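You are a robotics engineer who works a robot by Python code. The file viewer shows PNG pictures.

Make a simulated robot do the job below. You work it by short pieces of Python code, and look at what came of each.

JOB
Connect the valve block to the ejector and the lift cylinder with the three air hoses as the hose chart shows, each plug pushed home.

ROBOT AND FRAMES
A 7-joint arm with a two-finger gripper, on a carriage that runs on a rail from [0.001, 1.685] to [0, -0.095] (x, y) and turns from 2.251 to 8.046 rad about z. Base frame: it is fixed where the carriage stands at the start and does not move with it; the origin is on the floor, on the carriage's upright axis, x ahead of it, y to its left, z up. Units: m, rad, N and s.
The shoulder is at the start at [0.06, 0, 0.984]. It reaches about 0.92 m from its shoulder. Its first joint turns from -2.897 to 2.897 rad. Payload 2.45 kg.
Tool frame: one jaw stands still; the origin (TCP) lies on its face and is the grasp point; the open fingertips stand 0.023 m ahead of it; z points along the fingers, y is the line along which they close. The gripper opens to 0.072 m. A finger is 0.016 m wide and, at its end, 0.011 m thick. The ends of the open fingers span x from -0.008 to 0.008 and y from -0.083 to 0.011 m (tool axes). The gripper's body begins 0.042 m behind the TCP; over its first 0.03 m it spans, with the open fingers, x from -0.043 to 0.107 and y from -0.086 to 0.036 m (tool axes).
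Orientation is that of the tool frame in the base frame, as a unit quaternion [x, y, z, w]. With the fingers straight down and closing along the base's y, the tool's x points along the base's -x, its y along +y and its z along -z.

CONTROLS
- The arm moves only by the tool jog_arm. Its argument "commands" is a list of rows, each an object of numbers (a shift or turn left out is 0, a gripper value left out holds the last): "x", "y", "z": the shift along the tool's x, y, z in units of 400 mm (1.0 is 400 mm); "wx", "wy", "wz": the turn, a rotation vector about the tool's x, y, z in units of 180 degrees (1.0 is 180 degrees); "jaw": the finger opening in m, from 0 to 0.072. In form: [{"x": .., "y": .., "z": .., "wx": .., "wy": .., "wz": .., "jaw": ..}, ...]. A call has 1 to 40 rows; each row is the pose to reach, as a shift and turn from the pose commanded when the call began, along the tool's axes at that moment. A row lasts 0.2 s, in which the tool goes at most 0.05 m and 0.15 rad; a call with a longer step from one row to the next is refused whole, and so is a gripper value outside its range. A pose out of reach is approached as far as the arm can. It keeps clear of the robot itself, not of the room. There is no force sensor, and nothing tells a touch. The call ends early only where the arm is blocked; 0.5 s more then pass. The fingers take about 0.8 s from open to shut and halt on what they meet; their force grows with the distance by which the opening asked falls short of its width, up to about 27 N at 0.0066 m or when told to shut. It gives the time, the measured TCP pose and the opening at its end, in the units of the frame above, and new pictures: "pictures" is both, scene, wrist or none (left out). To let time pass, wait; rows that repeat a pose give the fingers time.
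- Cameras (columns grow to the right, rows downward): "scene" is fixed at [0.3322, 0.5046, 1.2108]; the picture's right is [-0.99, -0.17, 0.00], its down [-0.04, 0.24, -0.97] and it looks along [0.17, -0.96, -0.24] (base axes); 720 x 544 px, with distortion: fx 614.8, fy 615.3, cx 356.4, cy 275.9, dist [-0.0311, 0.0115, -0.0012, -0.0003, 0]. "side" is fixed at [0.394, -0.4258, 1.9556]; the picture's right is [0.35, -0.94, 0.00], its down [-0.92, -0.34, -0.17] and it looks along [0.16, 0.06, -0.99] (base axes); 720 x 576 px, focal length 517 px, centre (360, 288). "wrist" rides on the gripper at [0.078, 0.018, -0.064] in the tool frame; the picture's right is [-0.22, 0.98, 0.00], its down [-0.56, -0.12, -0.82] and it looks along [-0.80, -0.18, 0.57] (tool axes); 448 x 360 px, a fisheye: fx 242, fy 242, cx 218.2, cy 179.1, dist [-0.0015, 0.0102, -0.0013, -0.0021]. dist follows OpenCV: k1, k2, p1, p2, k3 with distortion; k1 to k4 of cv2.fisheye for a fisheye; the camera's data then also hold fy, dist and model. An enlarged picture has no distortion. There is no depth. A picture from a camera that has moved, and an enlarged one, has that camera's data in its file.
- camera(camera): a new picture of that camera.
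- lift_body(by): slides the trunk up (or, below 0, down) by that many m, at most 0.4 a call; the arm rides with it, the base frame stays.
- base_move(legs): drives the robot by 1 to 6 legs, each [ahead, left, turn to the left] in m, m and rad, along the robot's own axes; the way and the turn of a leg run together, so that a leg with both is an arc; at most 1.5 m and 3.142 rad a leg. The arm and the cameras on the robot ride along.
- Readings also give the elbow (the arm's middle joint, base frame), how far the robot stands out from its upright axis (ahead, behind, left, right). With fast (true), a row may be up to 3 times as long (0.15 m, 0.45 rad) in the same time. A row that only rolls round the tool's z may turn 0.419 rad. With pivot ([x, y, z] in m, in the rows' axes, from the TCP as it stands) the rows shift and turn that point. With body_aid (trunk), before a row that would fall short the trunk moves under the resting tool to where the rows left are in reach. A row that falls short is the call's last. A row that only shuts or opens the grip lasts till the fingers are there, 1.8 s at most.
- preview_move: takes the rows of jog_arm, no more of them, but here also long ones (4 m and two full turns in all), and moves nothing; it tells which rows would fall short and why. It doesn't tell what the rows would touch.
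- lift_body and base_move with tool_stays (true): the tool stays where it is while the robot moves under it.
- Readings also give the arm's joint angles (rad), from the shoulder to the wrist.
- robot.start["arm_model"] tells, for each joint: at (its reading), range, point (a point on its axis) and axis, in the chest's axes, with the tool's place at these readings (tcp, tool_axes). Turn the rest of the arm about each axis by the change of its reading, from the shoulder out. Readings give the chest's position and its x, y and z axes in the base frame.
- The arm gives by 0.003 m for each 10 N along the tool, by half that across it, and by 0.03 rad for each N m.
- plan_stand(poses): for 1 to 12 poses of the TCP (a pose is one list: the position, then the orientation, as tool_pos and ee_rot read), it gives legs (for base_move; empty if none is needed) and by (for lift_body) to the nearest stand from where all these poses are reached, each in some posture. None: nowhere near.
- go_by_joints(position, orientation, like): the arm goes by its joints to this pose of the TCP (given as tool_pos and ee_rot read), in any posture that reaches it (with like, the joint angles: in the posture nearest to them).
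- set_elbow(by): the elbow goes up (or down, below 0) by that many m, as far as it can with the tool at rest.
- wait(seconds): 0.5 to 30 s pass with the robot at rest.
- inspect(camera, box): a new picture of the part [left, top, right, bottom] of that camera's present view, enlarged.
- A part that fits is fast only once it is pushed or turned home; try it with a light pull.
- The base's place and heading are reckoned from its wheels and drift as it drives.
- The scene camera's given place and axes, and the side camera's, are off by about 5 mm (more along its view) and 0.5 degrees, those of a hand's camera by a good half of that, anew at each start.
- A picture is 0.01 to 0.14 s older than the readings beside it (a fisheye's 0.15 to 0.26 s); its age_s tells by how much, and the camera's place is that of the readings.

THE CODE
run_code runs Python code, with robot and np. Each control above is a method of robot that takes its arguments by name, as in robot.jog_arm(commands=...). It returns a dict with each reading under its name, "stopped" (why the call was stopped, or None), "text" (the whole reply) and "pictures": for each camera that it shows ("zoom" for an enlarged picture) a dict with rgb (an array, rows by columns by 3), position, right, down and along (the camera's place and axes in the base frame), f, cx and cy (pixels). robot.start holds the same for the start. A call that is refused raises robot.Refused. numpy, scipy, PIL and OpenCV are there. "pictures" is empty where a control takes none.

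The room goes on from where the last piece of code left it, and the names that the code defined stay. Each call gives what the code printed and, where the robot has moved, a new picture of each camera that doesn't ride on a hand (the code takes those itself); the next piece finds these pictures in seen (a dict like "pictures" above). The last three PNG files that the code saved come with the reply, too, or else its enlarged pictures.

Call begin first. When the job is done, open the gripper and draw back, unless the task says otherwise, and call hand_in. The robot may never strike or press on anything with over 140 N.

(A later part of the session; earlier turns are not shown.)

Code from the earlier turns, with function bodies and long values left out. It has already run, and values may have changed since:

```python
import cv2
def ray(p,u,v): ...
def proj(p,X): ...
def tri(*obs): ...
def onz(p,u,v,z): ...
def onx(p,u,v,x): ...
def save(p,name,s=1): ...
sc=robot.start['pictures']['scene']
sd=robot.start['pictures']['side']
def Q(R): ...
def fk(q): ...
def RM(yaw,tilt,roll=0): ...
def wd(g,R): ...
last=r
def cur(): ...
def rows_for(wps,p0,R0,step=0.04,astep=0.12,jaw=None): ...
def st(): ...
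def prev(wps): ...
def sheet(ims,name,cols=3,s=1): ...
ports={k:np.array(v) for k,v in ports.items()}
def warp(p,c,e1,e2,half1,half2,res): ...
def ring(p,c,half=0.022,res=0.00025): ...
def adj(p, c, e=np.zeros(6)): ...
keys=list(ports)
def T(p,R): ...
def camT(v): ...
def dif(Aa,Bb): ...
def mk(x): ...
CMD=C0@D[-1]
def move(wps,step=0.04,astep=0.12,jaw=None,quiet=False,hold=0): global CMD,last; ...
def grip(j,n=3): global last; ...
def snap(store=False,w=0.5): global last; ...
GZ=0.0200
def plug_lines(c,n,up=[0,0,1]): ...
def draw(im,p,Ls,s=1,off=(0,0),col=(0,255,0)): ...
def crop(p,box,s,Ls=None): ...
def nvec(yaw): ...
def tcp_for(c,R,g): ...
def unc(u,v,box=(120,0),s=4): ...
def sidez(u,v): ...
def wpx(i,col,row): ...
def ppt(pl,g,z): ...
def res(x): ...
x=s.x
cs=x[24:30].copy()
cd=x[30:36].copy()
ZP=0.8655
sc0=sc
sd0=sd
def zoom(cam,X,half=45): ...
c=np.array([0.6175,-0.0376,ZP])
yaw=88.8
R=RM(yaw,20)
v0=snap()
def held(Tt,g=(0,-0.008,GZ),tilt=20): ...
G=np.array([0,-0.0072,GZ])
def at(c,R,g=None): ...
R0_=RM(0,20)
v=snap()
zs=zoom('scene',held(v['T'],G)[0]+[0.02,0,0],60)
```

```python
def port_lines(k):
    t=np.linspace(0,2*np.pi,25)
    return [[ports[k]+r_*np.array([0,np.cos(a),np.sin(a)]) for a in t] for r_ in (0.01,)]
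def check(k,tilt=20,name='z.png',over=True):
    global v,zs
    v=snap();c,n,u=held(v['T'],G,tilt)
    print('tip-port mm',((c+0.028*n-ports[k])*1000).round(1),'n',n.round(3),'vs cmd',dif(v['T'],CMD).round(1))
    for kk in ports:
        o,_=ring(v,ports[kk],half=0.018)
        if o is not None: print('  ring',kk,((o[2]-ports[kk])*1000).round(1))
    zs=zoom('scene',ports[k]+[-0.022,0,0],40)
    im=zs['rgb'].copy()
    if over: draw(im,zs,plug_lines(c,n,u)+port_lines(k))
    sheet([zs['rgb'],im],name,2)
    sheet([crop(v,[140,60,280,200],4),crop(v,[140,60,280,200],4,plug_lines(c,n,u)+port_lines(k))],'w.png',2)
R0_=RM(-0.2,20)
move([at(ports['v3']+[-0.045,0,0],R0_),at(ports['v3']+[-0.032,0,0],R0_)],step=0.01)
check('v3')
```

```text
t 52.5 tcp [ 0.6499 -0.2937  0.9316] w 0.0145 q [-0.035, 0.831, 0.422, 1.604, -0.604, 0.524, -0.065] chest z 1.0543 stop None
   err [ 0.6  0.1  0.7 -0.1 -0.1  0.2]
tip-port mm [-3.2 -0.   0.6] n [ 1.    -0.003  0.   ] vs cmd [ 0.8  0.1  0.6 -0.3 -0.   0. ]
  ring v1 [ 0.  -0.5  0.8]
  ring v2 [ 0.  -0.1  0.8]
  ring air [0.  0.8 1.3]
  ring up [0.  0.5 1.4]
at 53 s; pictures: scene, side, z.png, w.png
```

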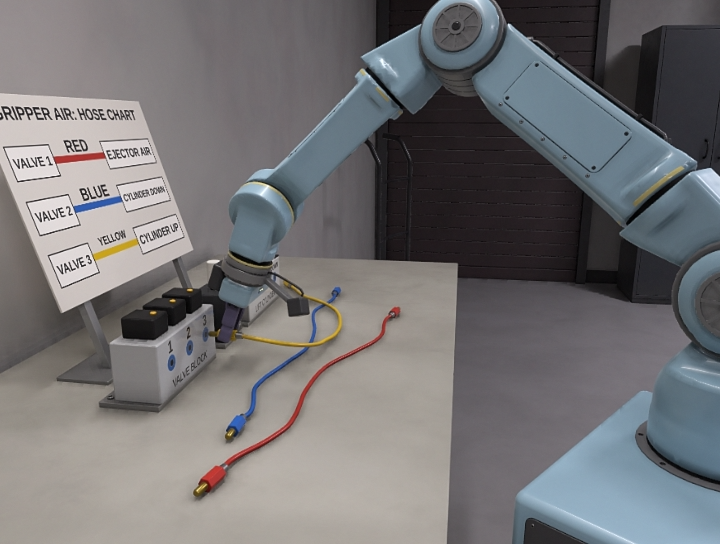

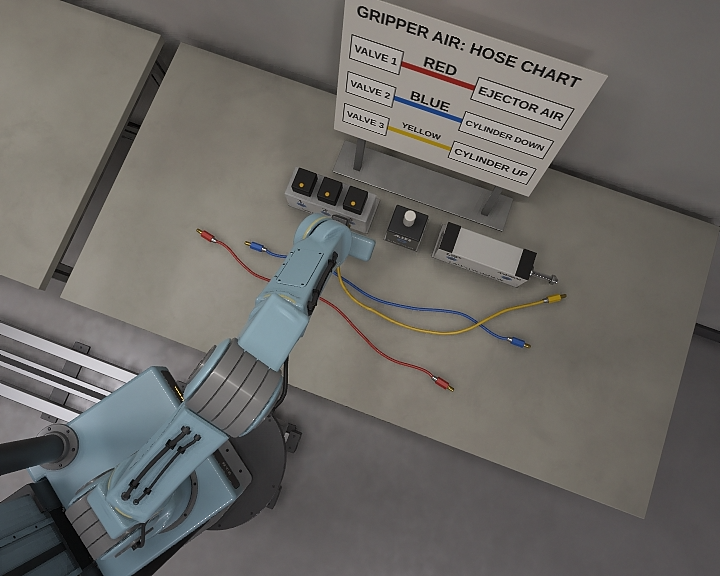

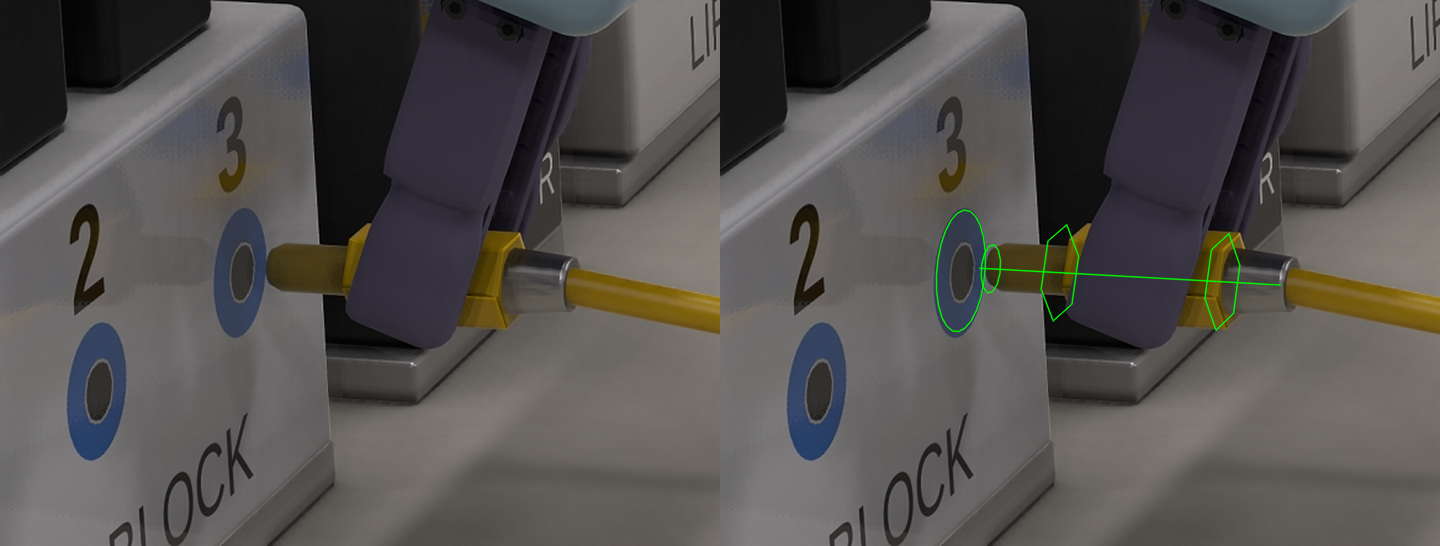

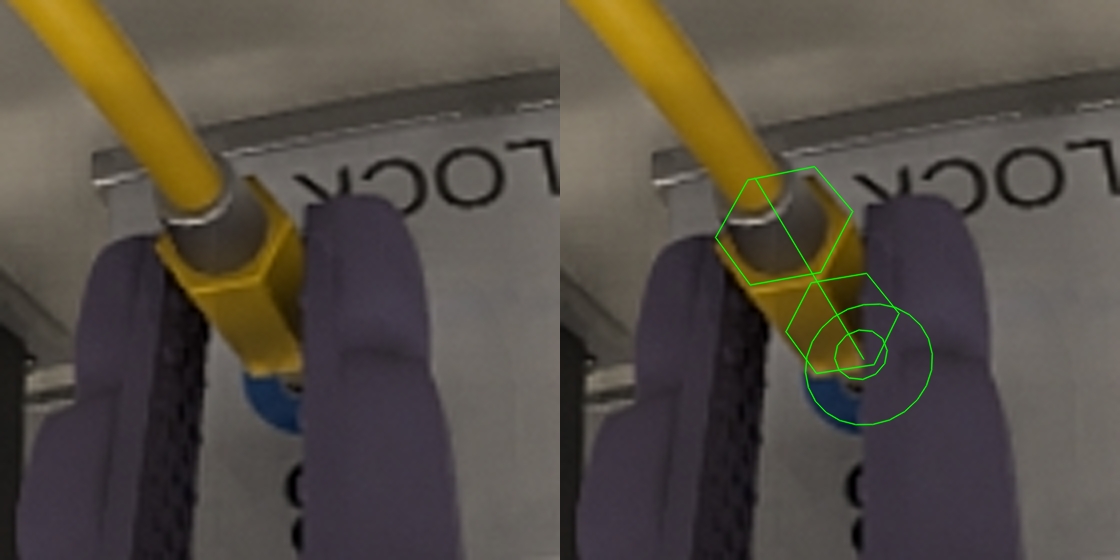

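```python
off=np.array([0,0,-0.0009])
move([at(ports['v3']+off+[-0.031,0,0],R0_),at(ports['v3']+off+[-0.021,0,0],R0_)],step=0.002)
check('v3')
```

```text
t 54.5 tcp [ 0.6596 -0.2936  0.9305] w 0.0145 q [-0.044, 0.852, 0.424, 1.56, -0.606, 0.555, -0.08] chest z 1.0543 stop None
   err [-0.7  0.2  0.5  0.   0.2  0.2]
tip-port mm [ 6.   0.7 -2.1] n [ 1.    -0.001 -0.005] vs cmd [-1.   0.7 -1.  -0.1  0.3  0.1]
  ring v1 [ 0.   0.8 -0.6]
  ring v2 [ 0.   0.9 -0.5]
at 55 s; pictures: scene, side, z.png, w.png
```

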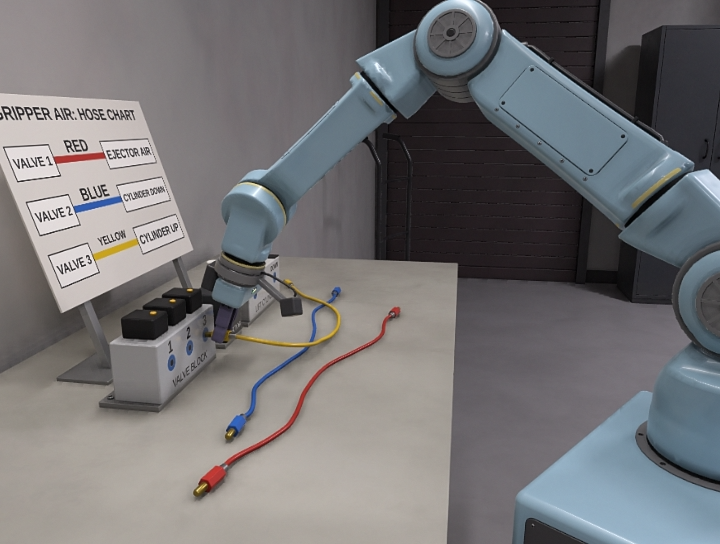

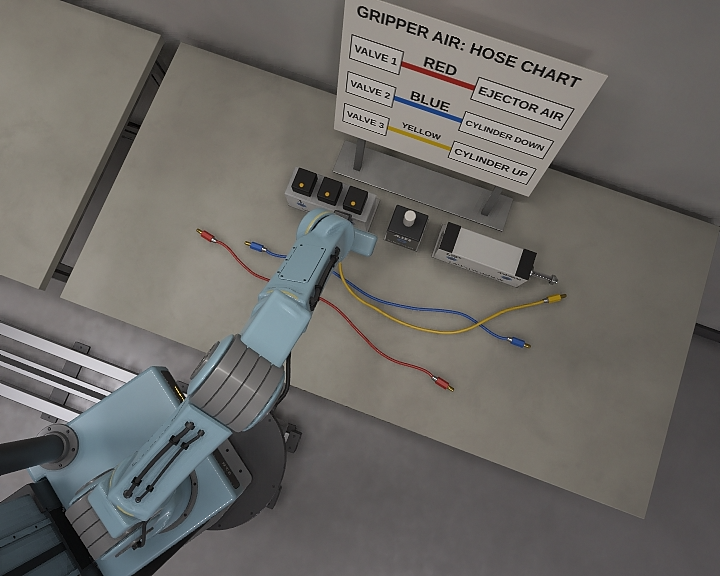

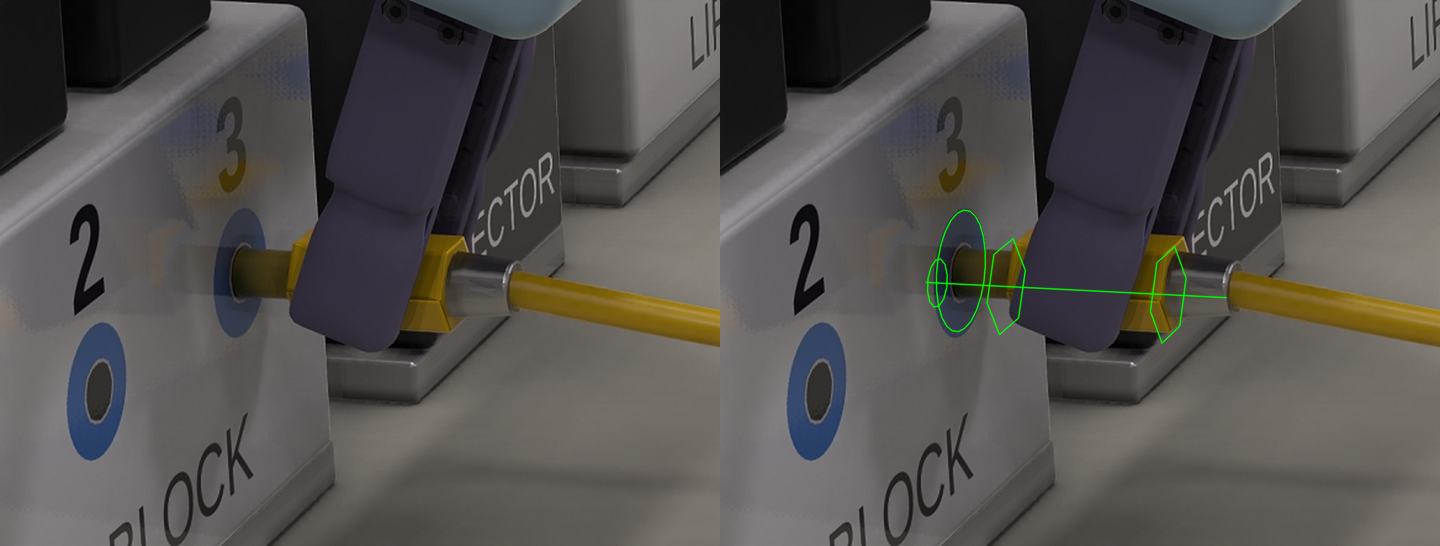

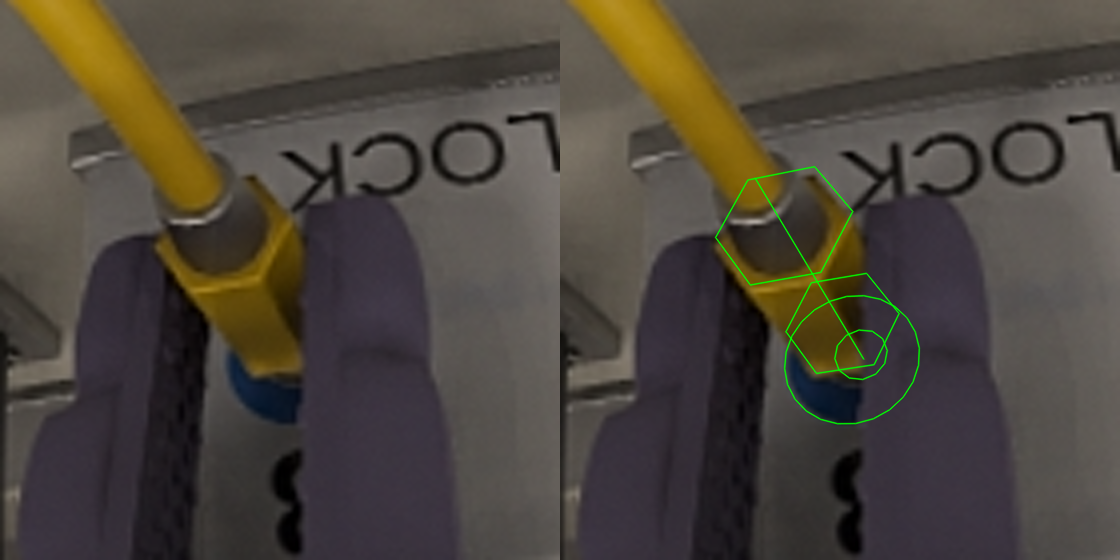

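```python
move([at(ports['v3']+off+[-0.012,0,0],R0_)],step=0.002)
check('v3');za=zs
move([at(ports['v3']+off+[-0.009,0,0],R0_)],step=0.0015)
check('v3');sheet([za['rgb'],zs['rgb']],'z.png',2)
```

```text
t 56.2 tcp [ 0.6656 -0.2939  0.93  ] w 0.0145 q [-0.052, 0.866, 0.424, 1.527, -0.607, 0.583, -0.091] chest z 1.0541 stop None
   err [-3.7 -0.1  0.  -0.1  0.5 -0.2]
tip-port mm [13.7  0.5 -1.3] n [ 1.    -0.005 -0.01 ] vs cmd [-2.1  0.7 -0.  -0.   0.6 -0.1]
  ring v1 [ 0.  -0.3  0.9]
  ring v2 [0.  0.4 0.9]
t 57.6 tcp [ 0.6701 -0.2928  0.9295] w 0.0145 q [-0.054, 0.873, 0.426, 1.511, -0.609, 0.592, -0.098] chest z 1.0541 stop None
   err [-2.2  1.  -0.5  0.   0.3  0.1]
tip-port mm [16.3  0.2 -1.4] n [ 1.    -0.005 -0.008] vs cmd [-2.5  0.3 -0.2  0.   0.5 -0.1]
  ring v1 [ 0.  -0.   0.5]
  ring v2 [0.  0.3 0.5]
at 58 s; pictures: scene, side, w.png, z.png
```

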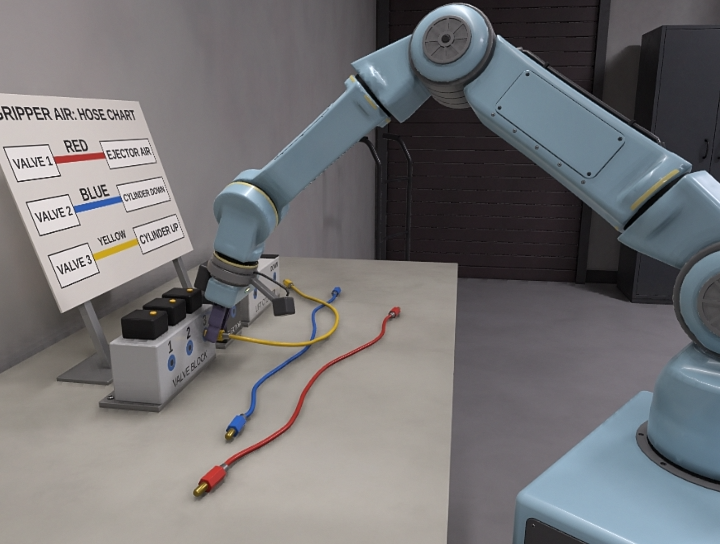

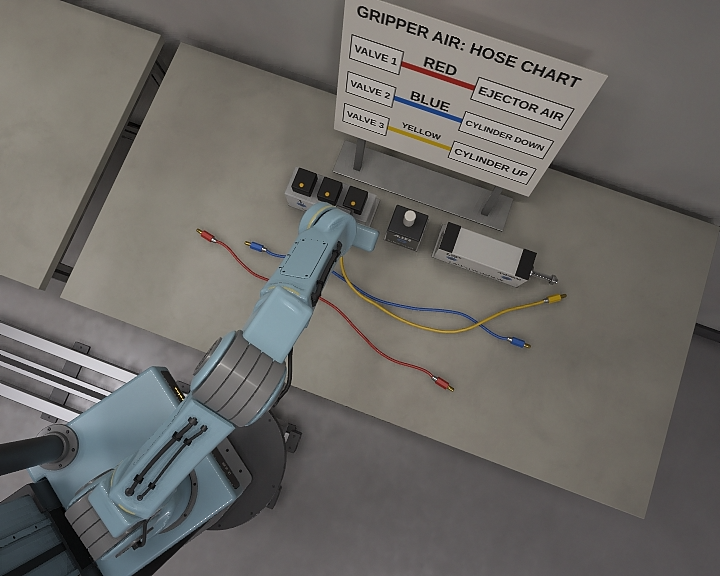

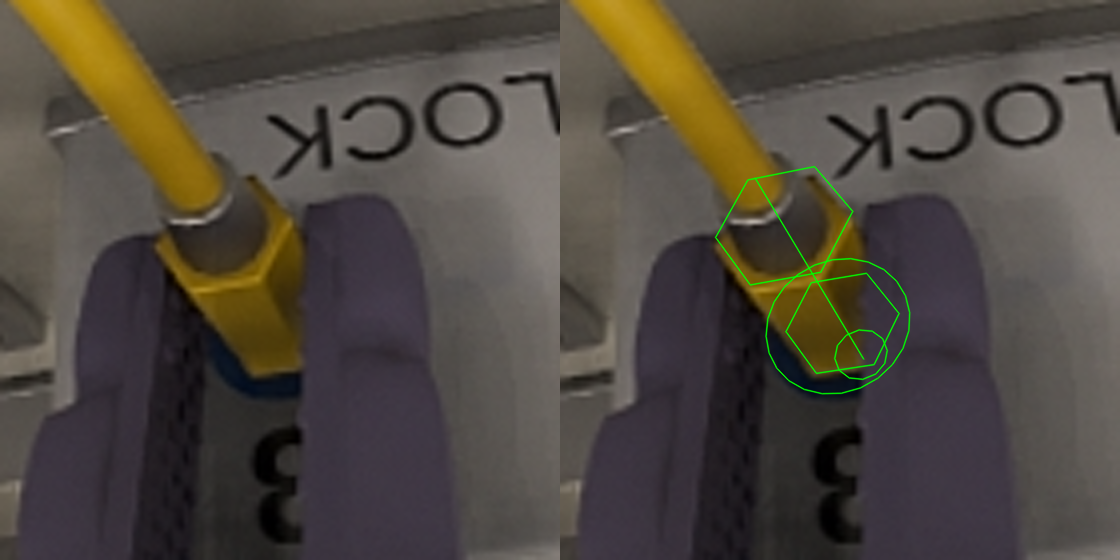

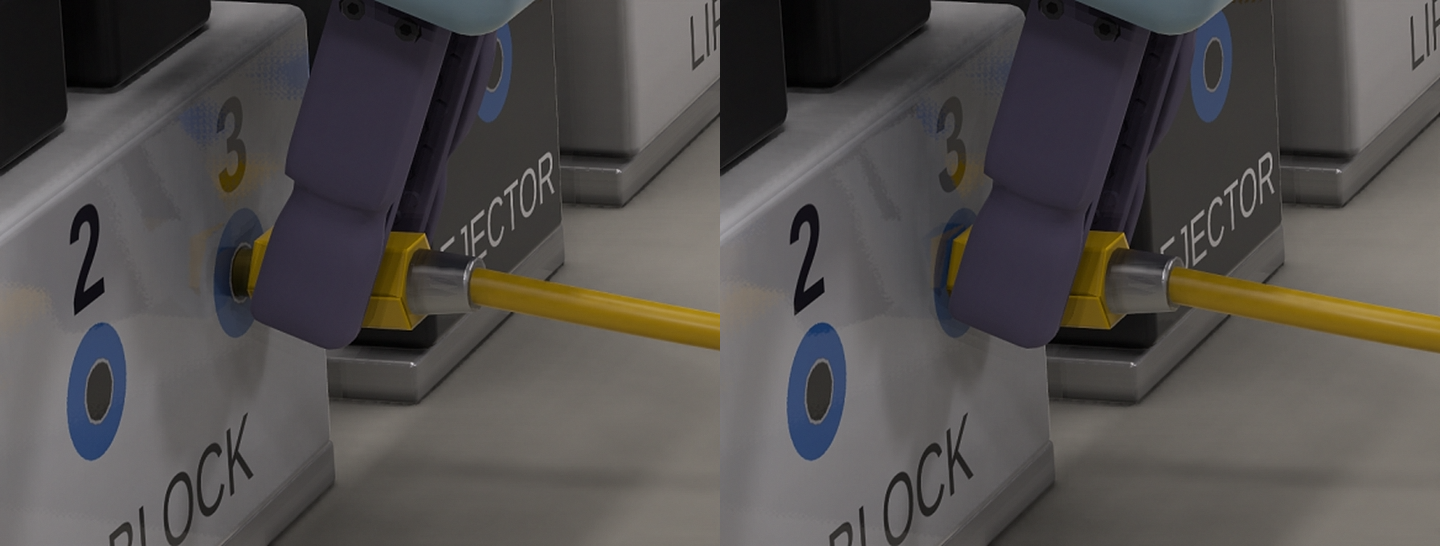

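```python
def zz(k,half=25): return zoom('scene',ports[k]+[-0.016,0,0],half)
def shift(a,b,box):
    ga=cv2.cvtColor(a['rgb'],cv2.COLOR_RGB2GRAY);gb=cv2.cvtColor(b['rgb'],cv2.COLOR_RGB2GRAY)
    t=ga[box[1]:box[3],box[0]:box[2]];m=cv2.matchTemplate(gb,t,cv2.TM_CCOEFF_NORMED);_,sc_,_,l=cv2.minMaxLoc(m)
    return l[0]-box[0],l[1]-box[1],round(sc_,2)
def seat(k,R,xs):
    out=[]
    for x_ in xs:
        move([at(ports[k]+off+[x_,0,0],R)],step=0.0015,quiet=True)
        q=snap();z_=zz(k);out.append(z_)
        u,w=proj(z_,ports[k]+[-0.034,0,0]);mm=z_['f']/np.linalg.norm(ports[k]-z_['position'])/1000
        box=[int(u-7*mm),int(w-6*mm),int(u+6*mm),int(w+6*mm)]
        s_=shift(out[0],z_,box)
        print('cmd x',x_,'give mm',dif(q['T'],CMD)[:3].round(1),'plug moved in mm',round(-s_[0]/mm,2),'down',round(s_[1]/mm,2),s_[2],'jaw',last['gripper_width'])
    return out
o=seat('v3',R0_,[-0.009,-0.007,-0.012,-0.015,-0.012])
sheet([q['rgb'] for q in (o[1],o[3])],'z.png',2)
```

```text
cmd x -0.009 give mm [-2.5  0.3 -0.2] plug moved in mm 0.0 down 0.0 1.0 jaw 0.0145
cmd x -0.007 give mm [-3.1  0.4 -1.1] plug moved in mm 0.96 down -0.11 0.82 jaw 0.0145
cmd x -0.012 give mm [ 0.5  2.4 -0.8] plug moved in mm 0.85 down 0.32 0.83 jaw 0.0145
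cmd x -0.015 give mm [ 3.5  0.8 -1.2] plug moved in mm 0.74 down 0.42 0.82 jaw 0.0145
cmd x -0.012 give mm [ 1.  -0.3  0.1] plug moved in mm 0.74 down 0.32 0.83 jaw 0.0145
at 64 s; pictures: scene, side, z.png
```

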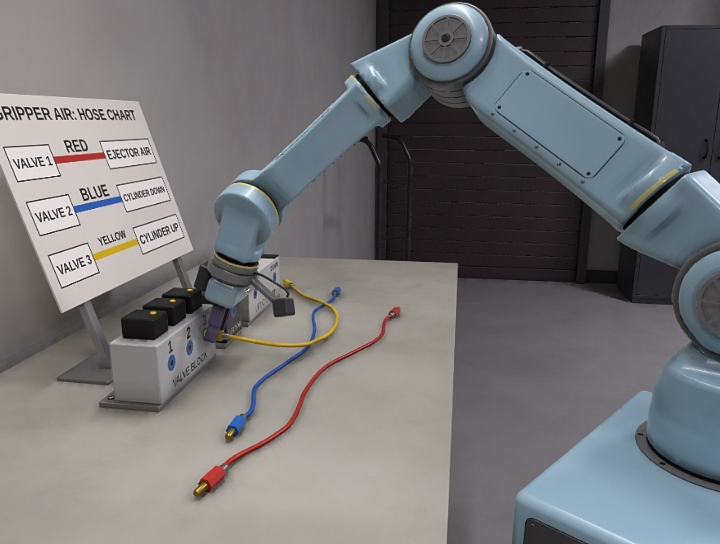

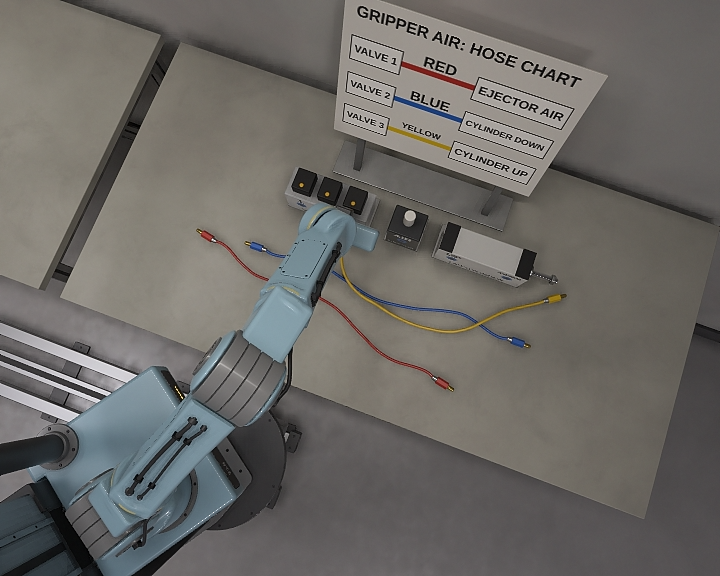

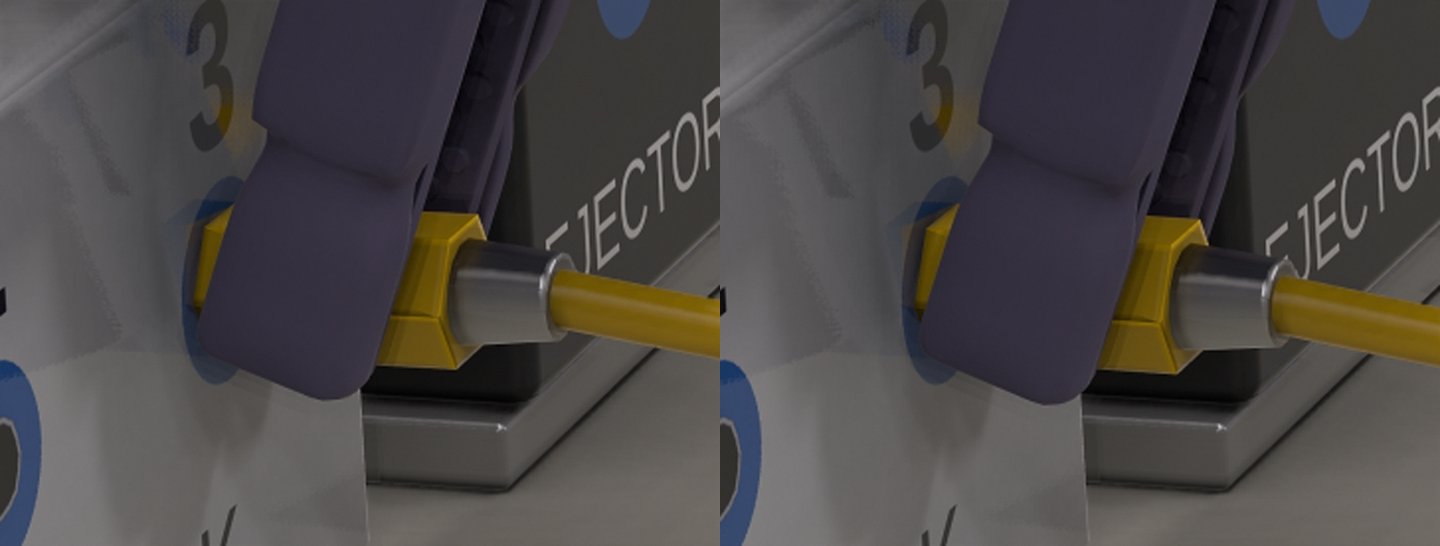

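```python
o=seat('v3',R0_,[-0.007,-0.004,-0.012,-0.016,-0.0115])
sheet([q['rgb'] for q in (o[1],o[3])],'z.png',2)
```

```text
cmd x -0.007 give mm [-3.8  1.  -0. ] plug moved in mm 0.0 down 0.0 1.0 jaw 0.0145
cmd x -0.004 give mm [-6.2 -0.6  0.7] plug moved in mm 0.0 down -0.21 0.96 jaw 0.0145
cmd x -0.012 give mm [ 1.2  0.2 -0.1] plug moved in mm 0.0 down 0.32 0.97 jaw 0.0145
cmd x -0.016 give mm [ 3.9  0.8 -0.4] plug moved in mm -1.59 down 0.74 0.78 jaw 0.0145
cmd x -0.0115 give mm [-1.1 -0.  -0.6] plug moved in mm -1.49 down 0.32 0.79 jaw 0.0145
at 72 s; pictures: scene, side, z.png
```

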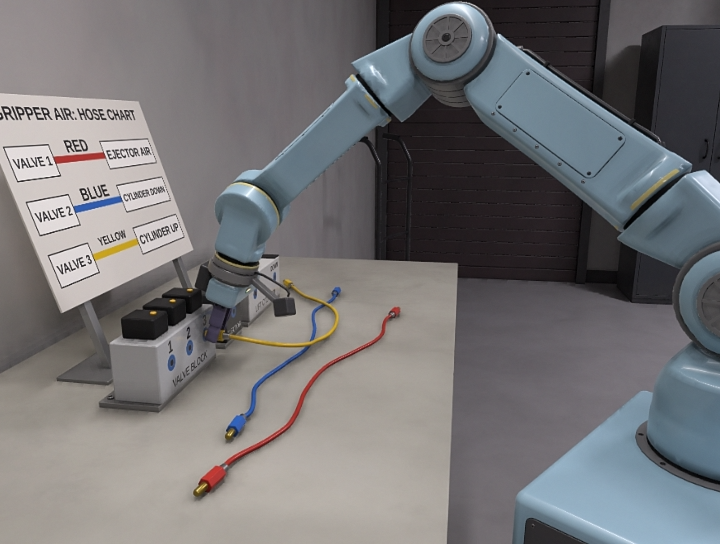

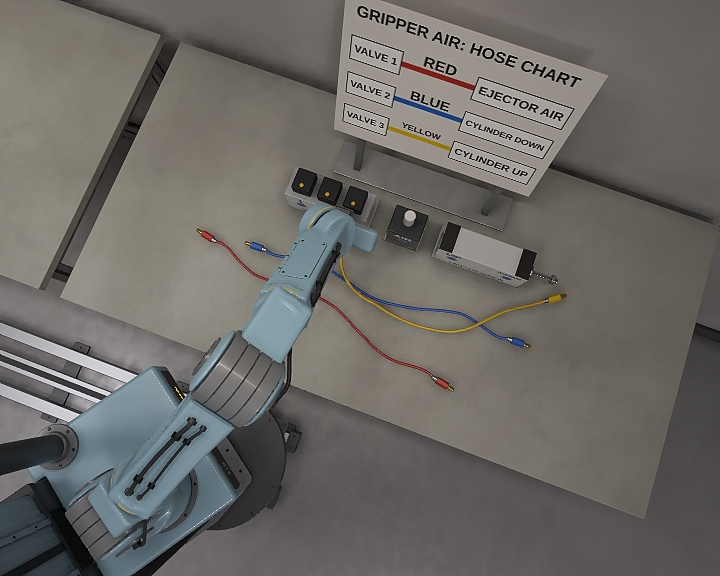

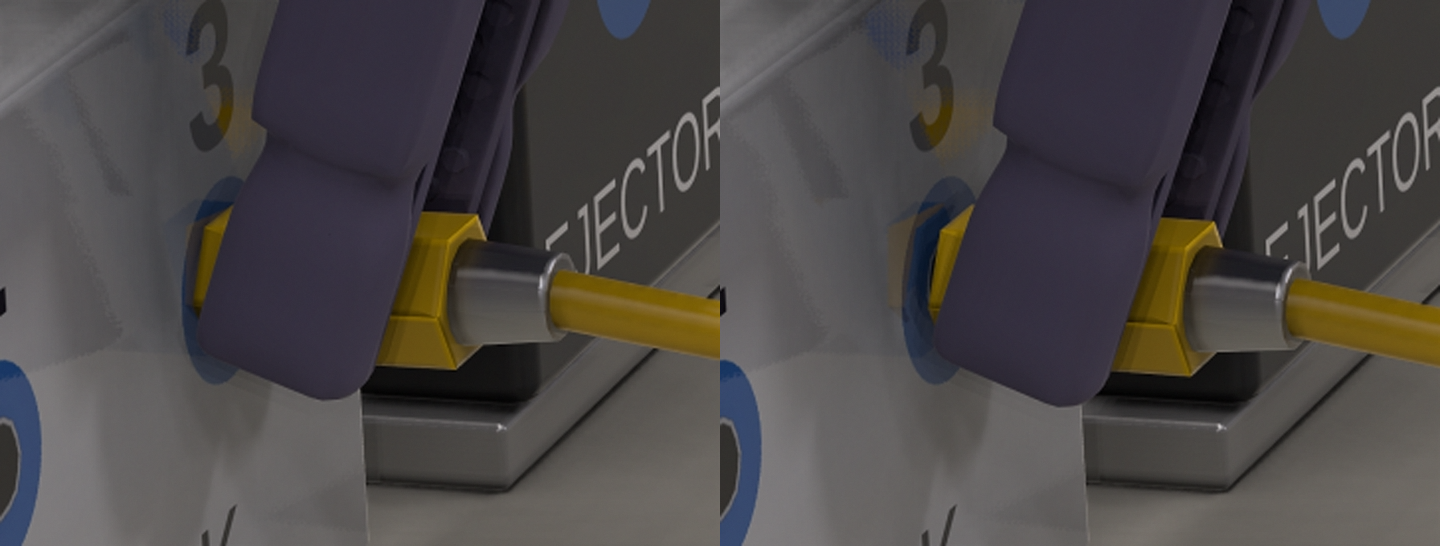

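```python
o=seat('v3',R0_,[-0.0115,-0.007,-0.004,-0.0105])
def release(j=0.026):
    grip(j,2)
    p,R=CMD[:3,3].copy(),CMD[:3,:3].copy()
    p1=p+R[:,1]*0.004
    move([(p1,R),(p1-R[:,2]*0.015,R),(p1-R[:,2]*0.05+[-0.01,0,0],R)],step=0.008)
release()
v=snap();save(crop(v,[120,0,320,160],4),'w.png')
z_=zz('v3',25);im=draw(z_['rgb'].copy(),z_,plug_lines(ports['v3']+[-0.014,0,0],[1,0,0])+port_lines('v3'))
sheet([z_['rgb'],im],'z.png',2)
save(zoom('side',ports['v3']+[-0.016,0,0],30),'s.png')
```

```text
cmd x -0.0115 give mm [-1.1 -0.  -0.6] plug moved in mm 0.0 down 0.0 1.0 jaw 0.0145
cmd x -0.007 give mm [-3.   0.7  0.8] plug moved in mm 1.7 down -0.32 0.8 jaw 0.0145
cmd x -0.004 give mm [-6.3 -0.2  0.5] plug moved in mm 1.81 down -0.42 0.83 jaw 0.0145
cmd x -0.0105 give mm [-1.5  0.5 -0.2] plug moved in mm 1.7 down -0.21 0.84 jaw 0.0145
jaw 0.0254 None
t 79.7 tcp [ 0.6438 -0.2893  0.9778] w 0.0254 q [-0.014, 0.752, 0.457, 1.606, -0.576, 0.614, -0.12] chest z 1.0538 stop None
   err [ 0.   0.4  0.9 -0.1 -0.  -0. ]
at 80 s; pictures: scene, side, w.png, z.png, s.png
```

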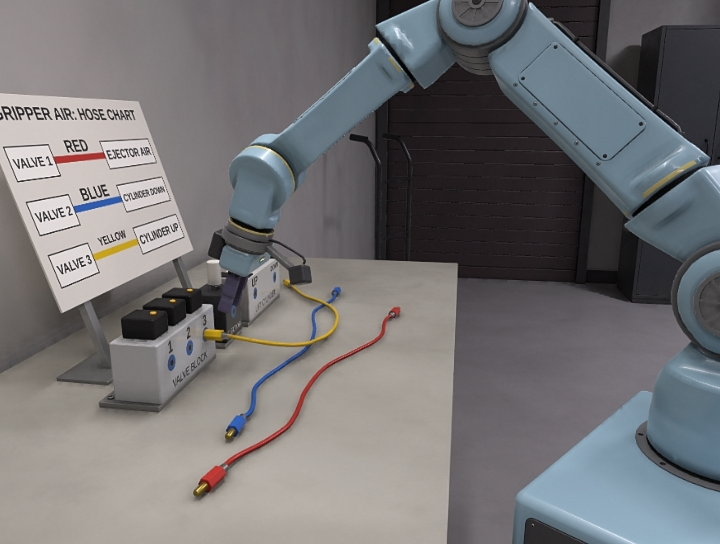

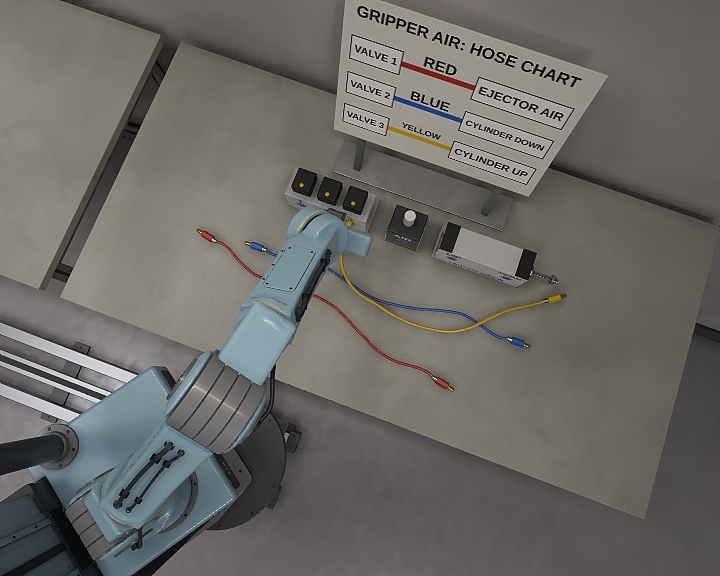

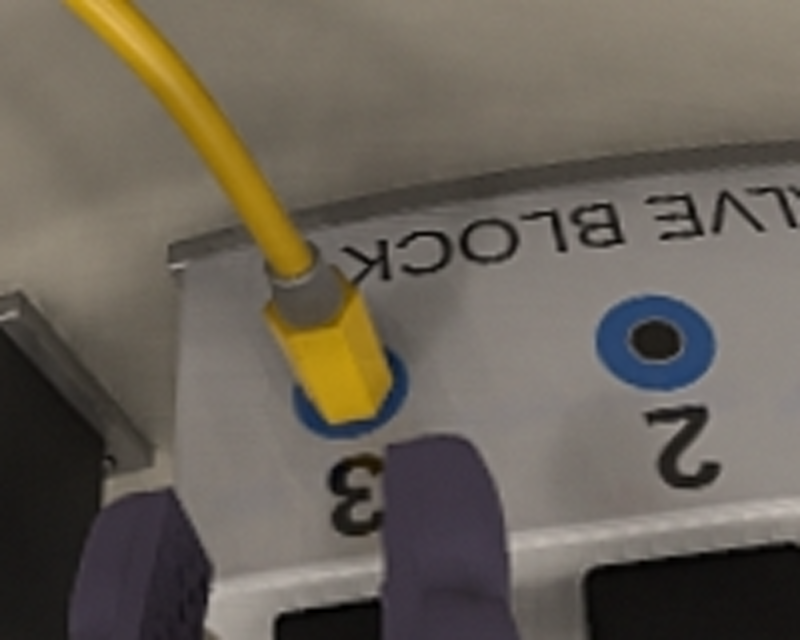

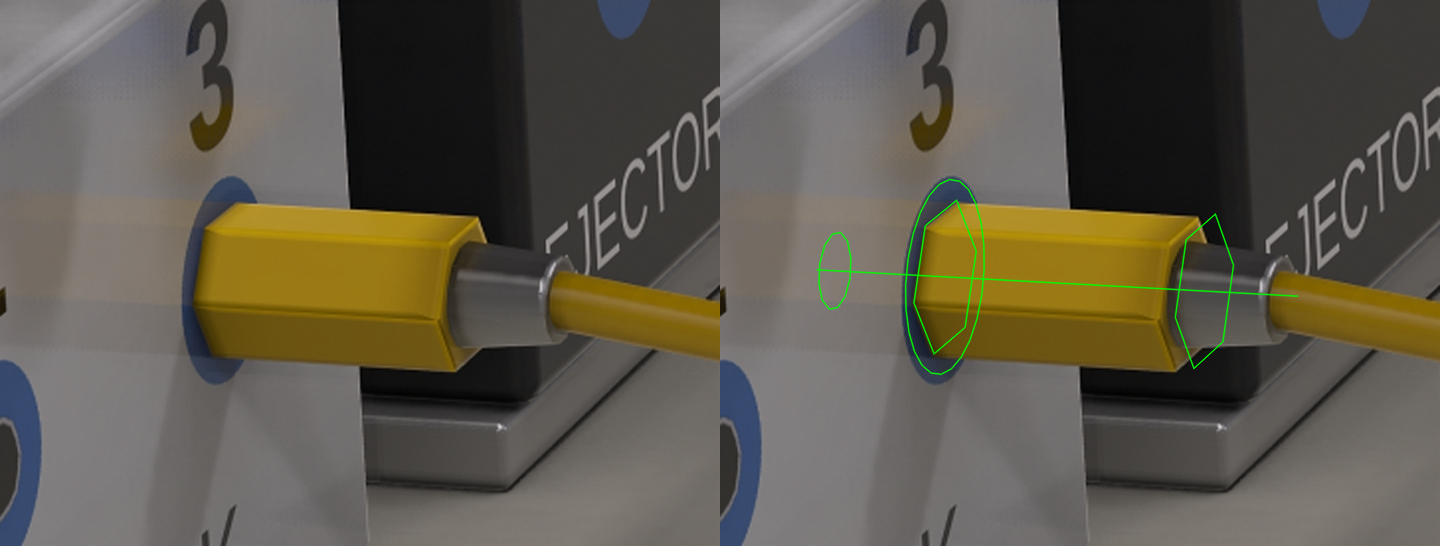

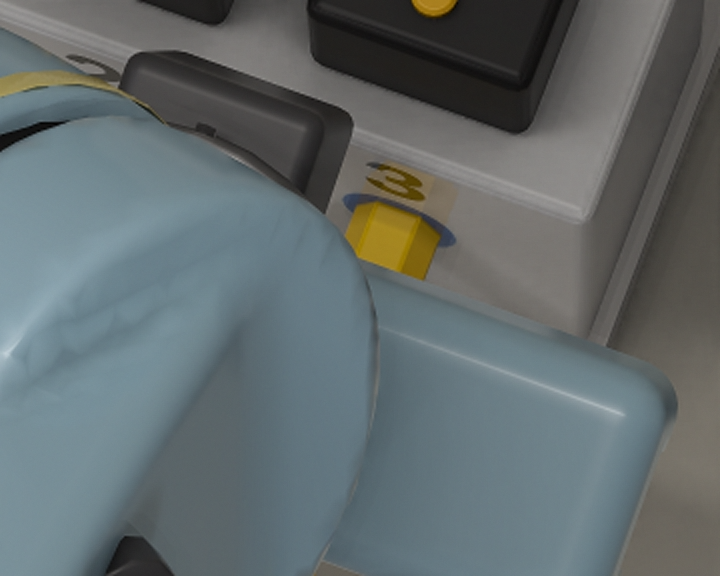

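```python
def topmap(x0=0.33,x1=0.76,y0=-0.85,y1=0.05,res=0.0007,z=ZP,name='map.png',box=None):
    p=adj(robot.camera(camera='side')['pictures']['side'],cd) if box is None else zoom('side',[(x0+x1)/2,(y0+y1)/2,z],box)
    im=warp(p,[(x0+x1)/2,(y0+y1)/2,z],[0,-1,0],[-1,0,0],(y1-y0)/2,(x1-x0)/2,res).copy()
    g=0.05 if res>0.0003 else 0.02
    ov=im.copy()
    for X in np.arange(np.ceil(x0/g)*g,x1,g):
        r_=int(round((x1-X)/res));cv2.line(ov,(0,r_),(im.shape[1],r_),(255,255,255),1);cv2.putText(im,'%.2f'%X,(2,r_-2),0,0.4,(255,255,0),1)
    for Y in np.arange(np.ceil(y0/g)*g,y1,g):
        c_=int(round((y1-Y)/res));cv2.line(ov,(c_,0),(c_,im.shape[0]),(255,255,255),1);cv2.putText(im,'%.2f'%Y,(c_+2,12),0,0.4,(255,255,0),1)
    im=cv2.addWeighted(im,0.75,ov,0.25,0)
    save(im,name);return p
move([([0.56,-0.25,1.05],RM(0,20))])
topmap()
```

```text
t 81.3 tcp [ 0.5584 -0.2508  1.0512] w 0.0254 q [0.084, 0.463, 0.55, 1.892, -0.478, 0.606, -0.122] chest z 1.0538 stop None
   err [-1.6 -0.8  1.2 -0.1 -0.  -0.2]
at 81 s; pictures: scene, side, map.png
```

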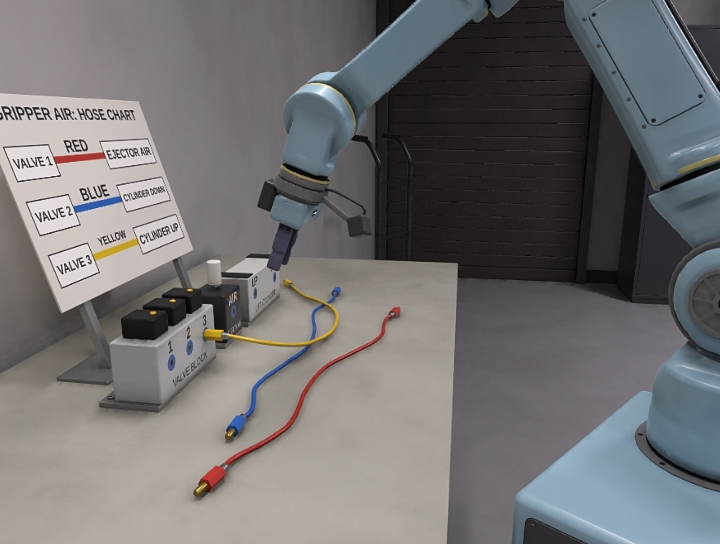

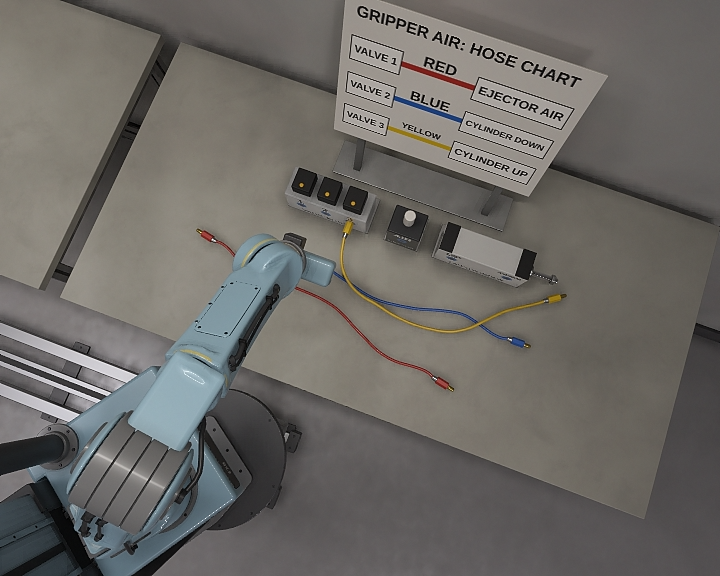

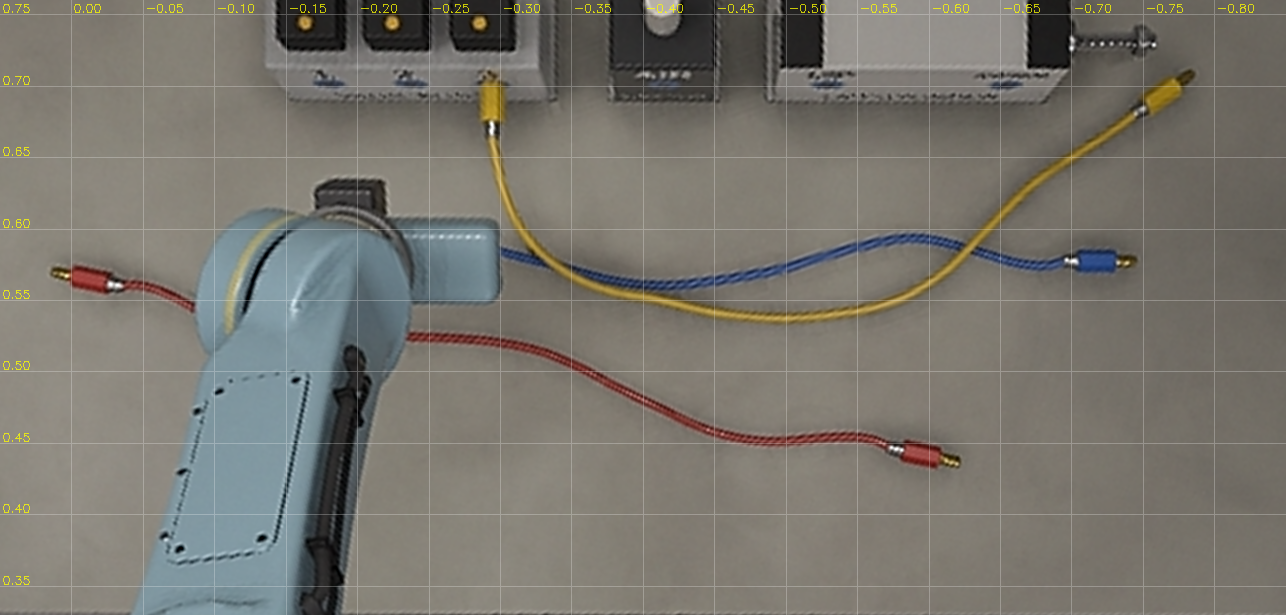

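```python
Rh=RM(-68,5)
wps=[([0.53,-0.45,1.0],RM(-35,10)),([0.553,-0.565,0.935],Rh)]
prev(wps);move(wps)
v=snap();save(v,'w.png',2)
def hose_pts(p,col):
    hsv=cv2.cvtColor(p['rgb'],cv2.COLOR_RGB2HSV).astype(int);h,s_,vv=hsv[...,0],hsv[...,1],hsv[...,2]
    m={'y':(h>17)&(h<32)&(s_>150)&(vv>70),'b':(h>100)&(h<116)&(s_>130)&(vv>50),'r':((h<6)|(h>174))&(s_>140)&(vv>60)}[col]
    return m
zs=zoom('scene',[0.56,-0.58,0.87],55);save(zs,'z.png')
save(warp(v,[0.56,-0.60,0.863],[0,-1,0],[-1,0,0],0.1,0.06,0.0002),'m.png')
```

```text
every row is in reach
t 84.0 tcp [ 0.5545 -0.5639  0.9336] w 0.0254 q [0.154, 0.977, 0.106, 1.143, -0.457, 1.117, 0.274] chest z 1.0542 stop None
   err [ 1.5  1.1 -1.4  0.2 -0.2 -0.3]
at 84 s; pictures: scene, side, w.png, z.png, m.png
```

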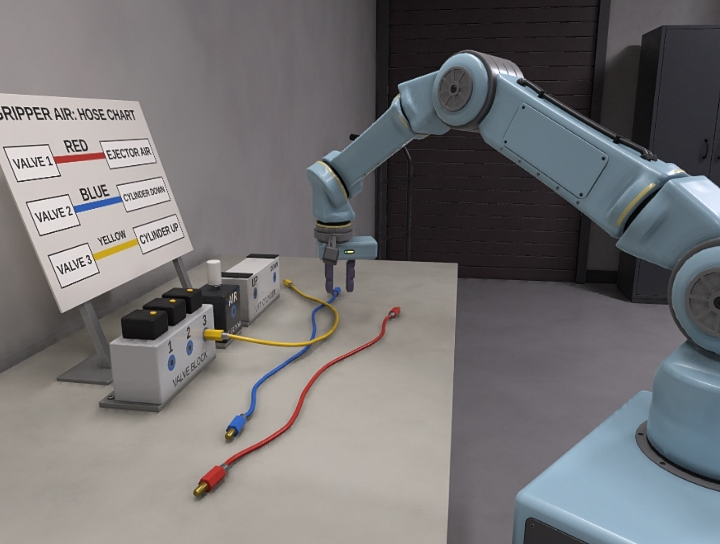

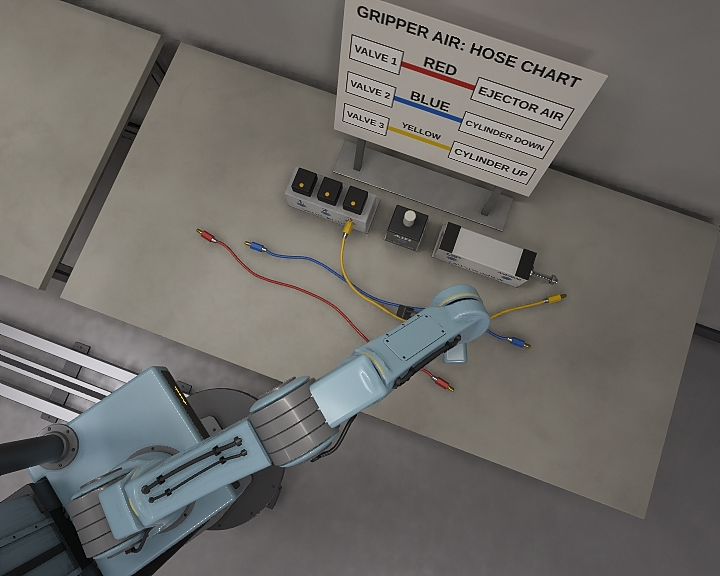

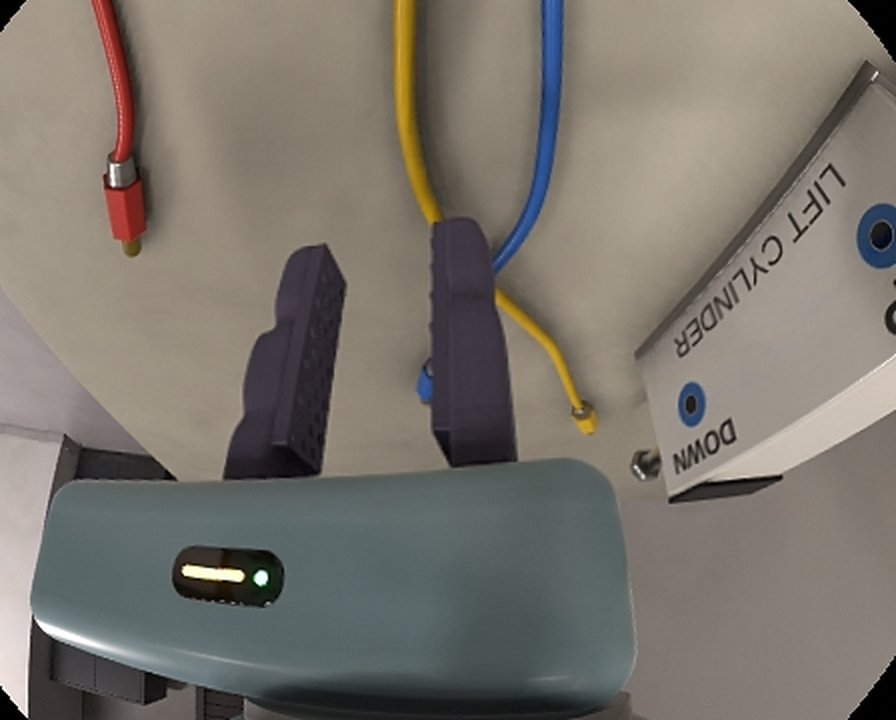

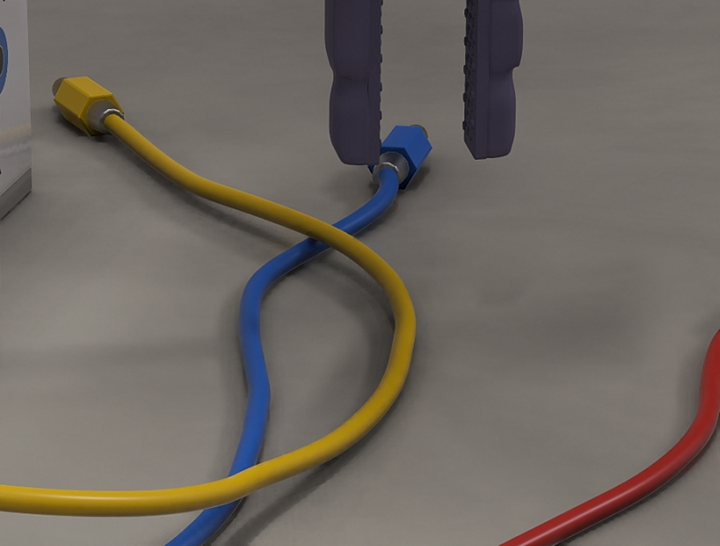

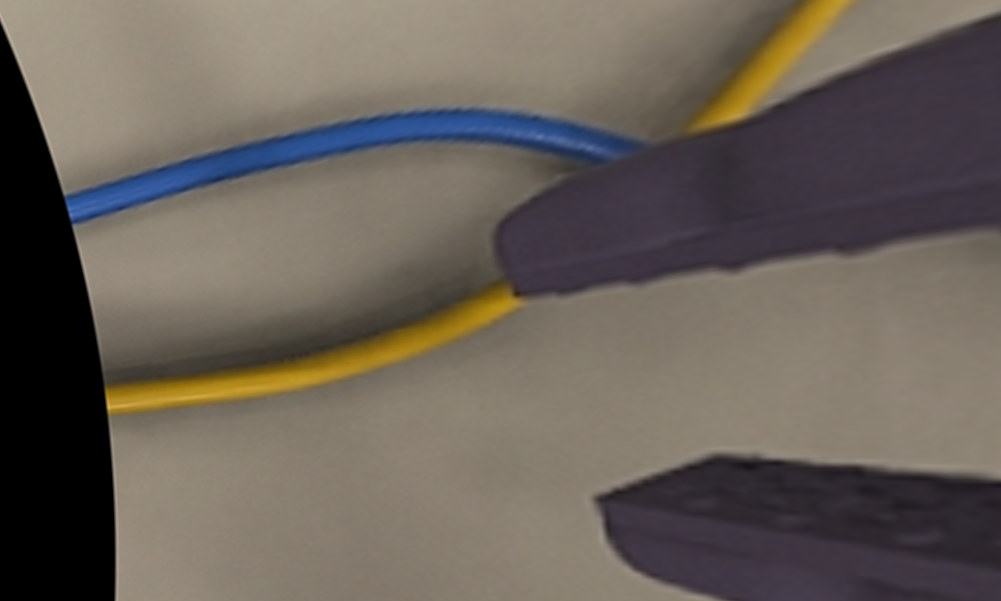

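```python
h0=np.array([0.551,-0.579,0.8837]);Rh=RM(-67,5)
p=h0+Rh[:,1]*0.009
move([(p+[0,0,0.025],Rh),(p,Rh),(h0+Rh[:,1]*0.004,Rh)],step=0.01)
grip(0.008,2);grip(0.001,3)
v=snap();va=v
move([(CMD[:3,3]+[-0.01,0.015,0.03],Rh),(np.array([0.52,-0.54,0.99]),RM(-70,25))],step=0.015,astep=0.05)
v=snap();sheet([va['rgb'],v['rgb']],'w.png',2,1.5)
```

```text
t 86.3 tcp [ 0.5569 -0.5763  0.8842] w 0.0254 q [0.164, 1.072, 0.106, 1.098, -0.447, 1.052, 0.271] chest z 1.0542 stop None
   err [ 2.2  1.1  0.5  0.1 -0.1 -0.3]
jaw 0.007 None
jaw 0.0049 None
t 95.8 tcp [ 0.5213 -0.5412  0.9892] w 0.0049 q [-0.002, 0.707, -0.082, 1.585, -0.513, 0.592, 0.702] chest z 1.0545 stop None
   err [ 1.3 -1.2 -0.8  0.1 -0.   0. ]
at 96 s; pictures: scene, side, w.png
```

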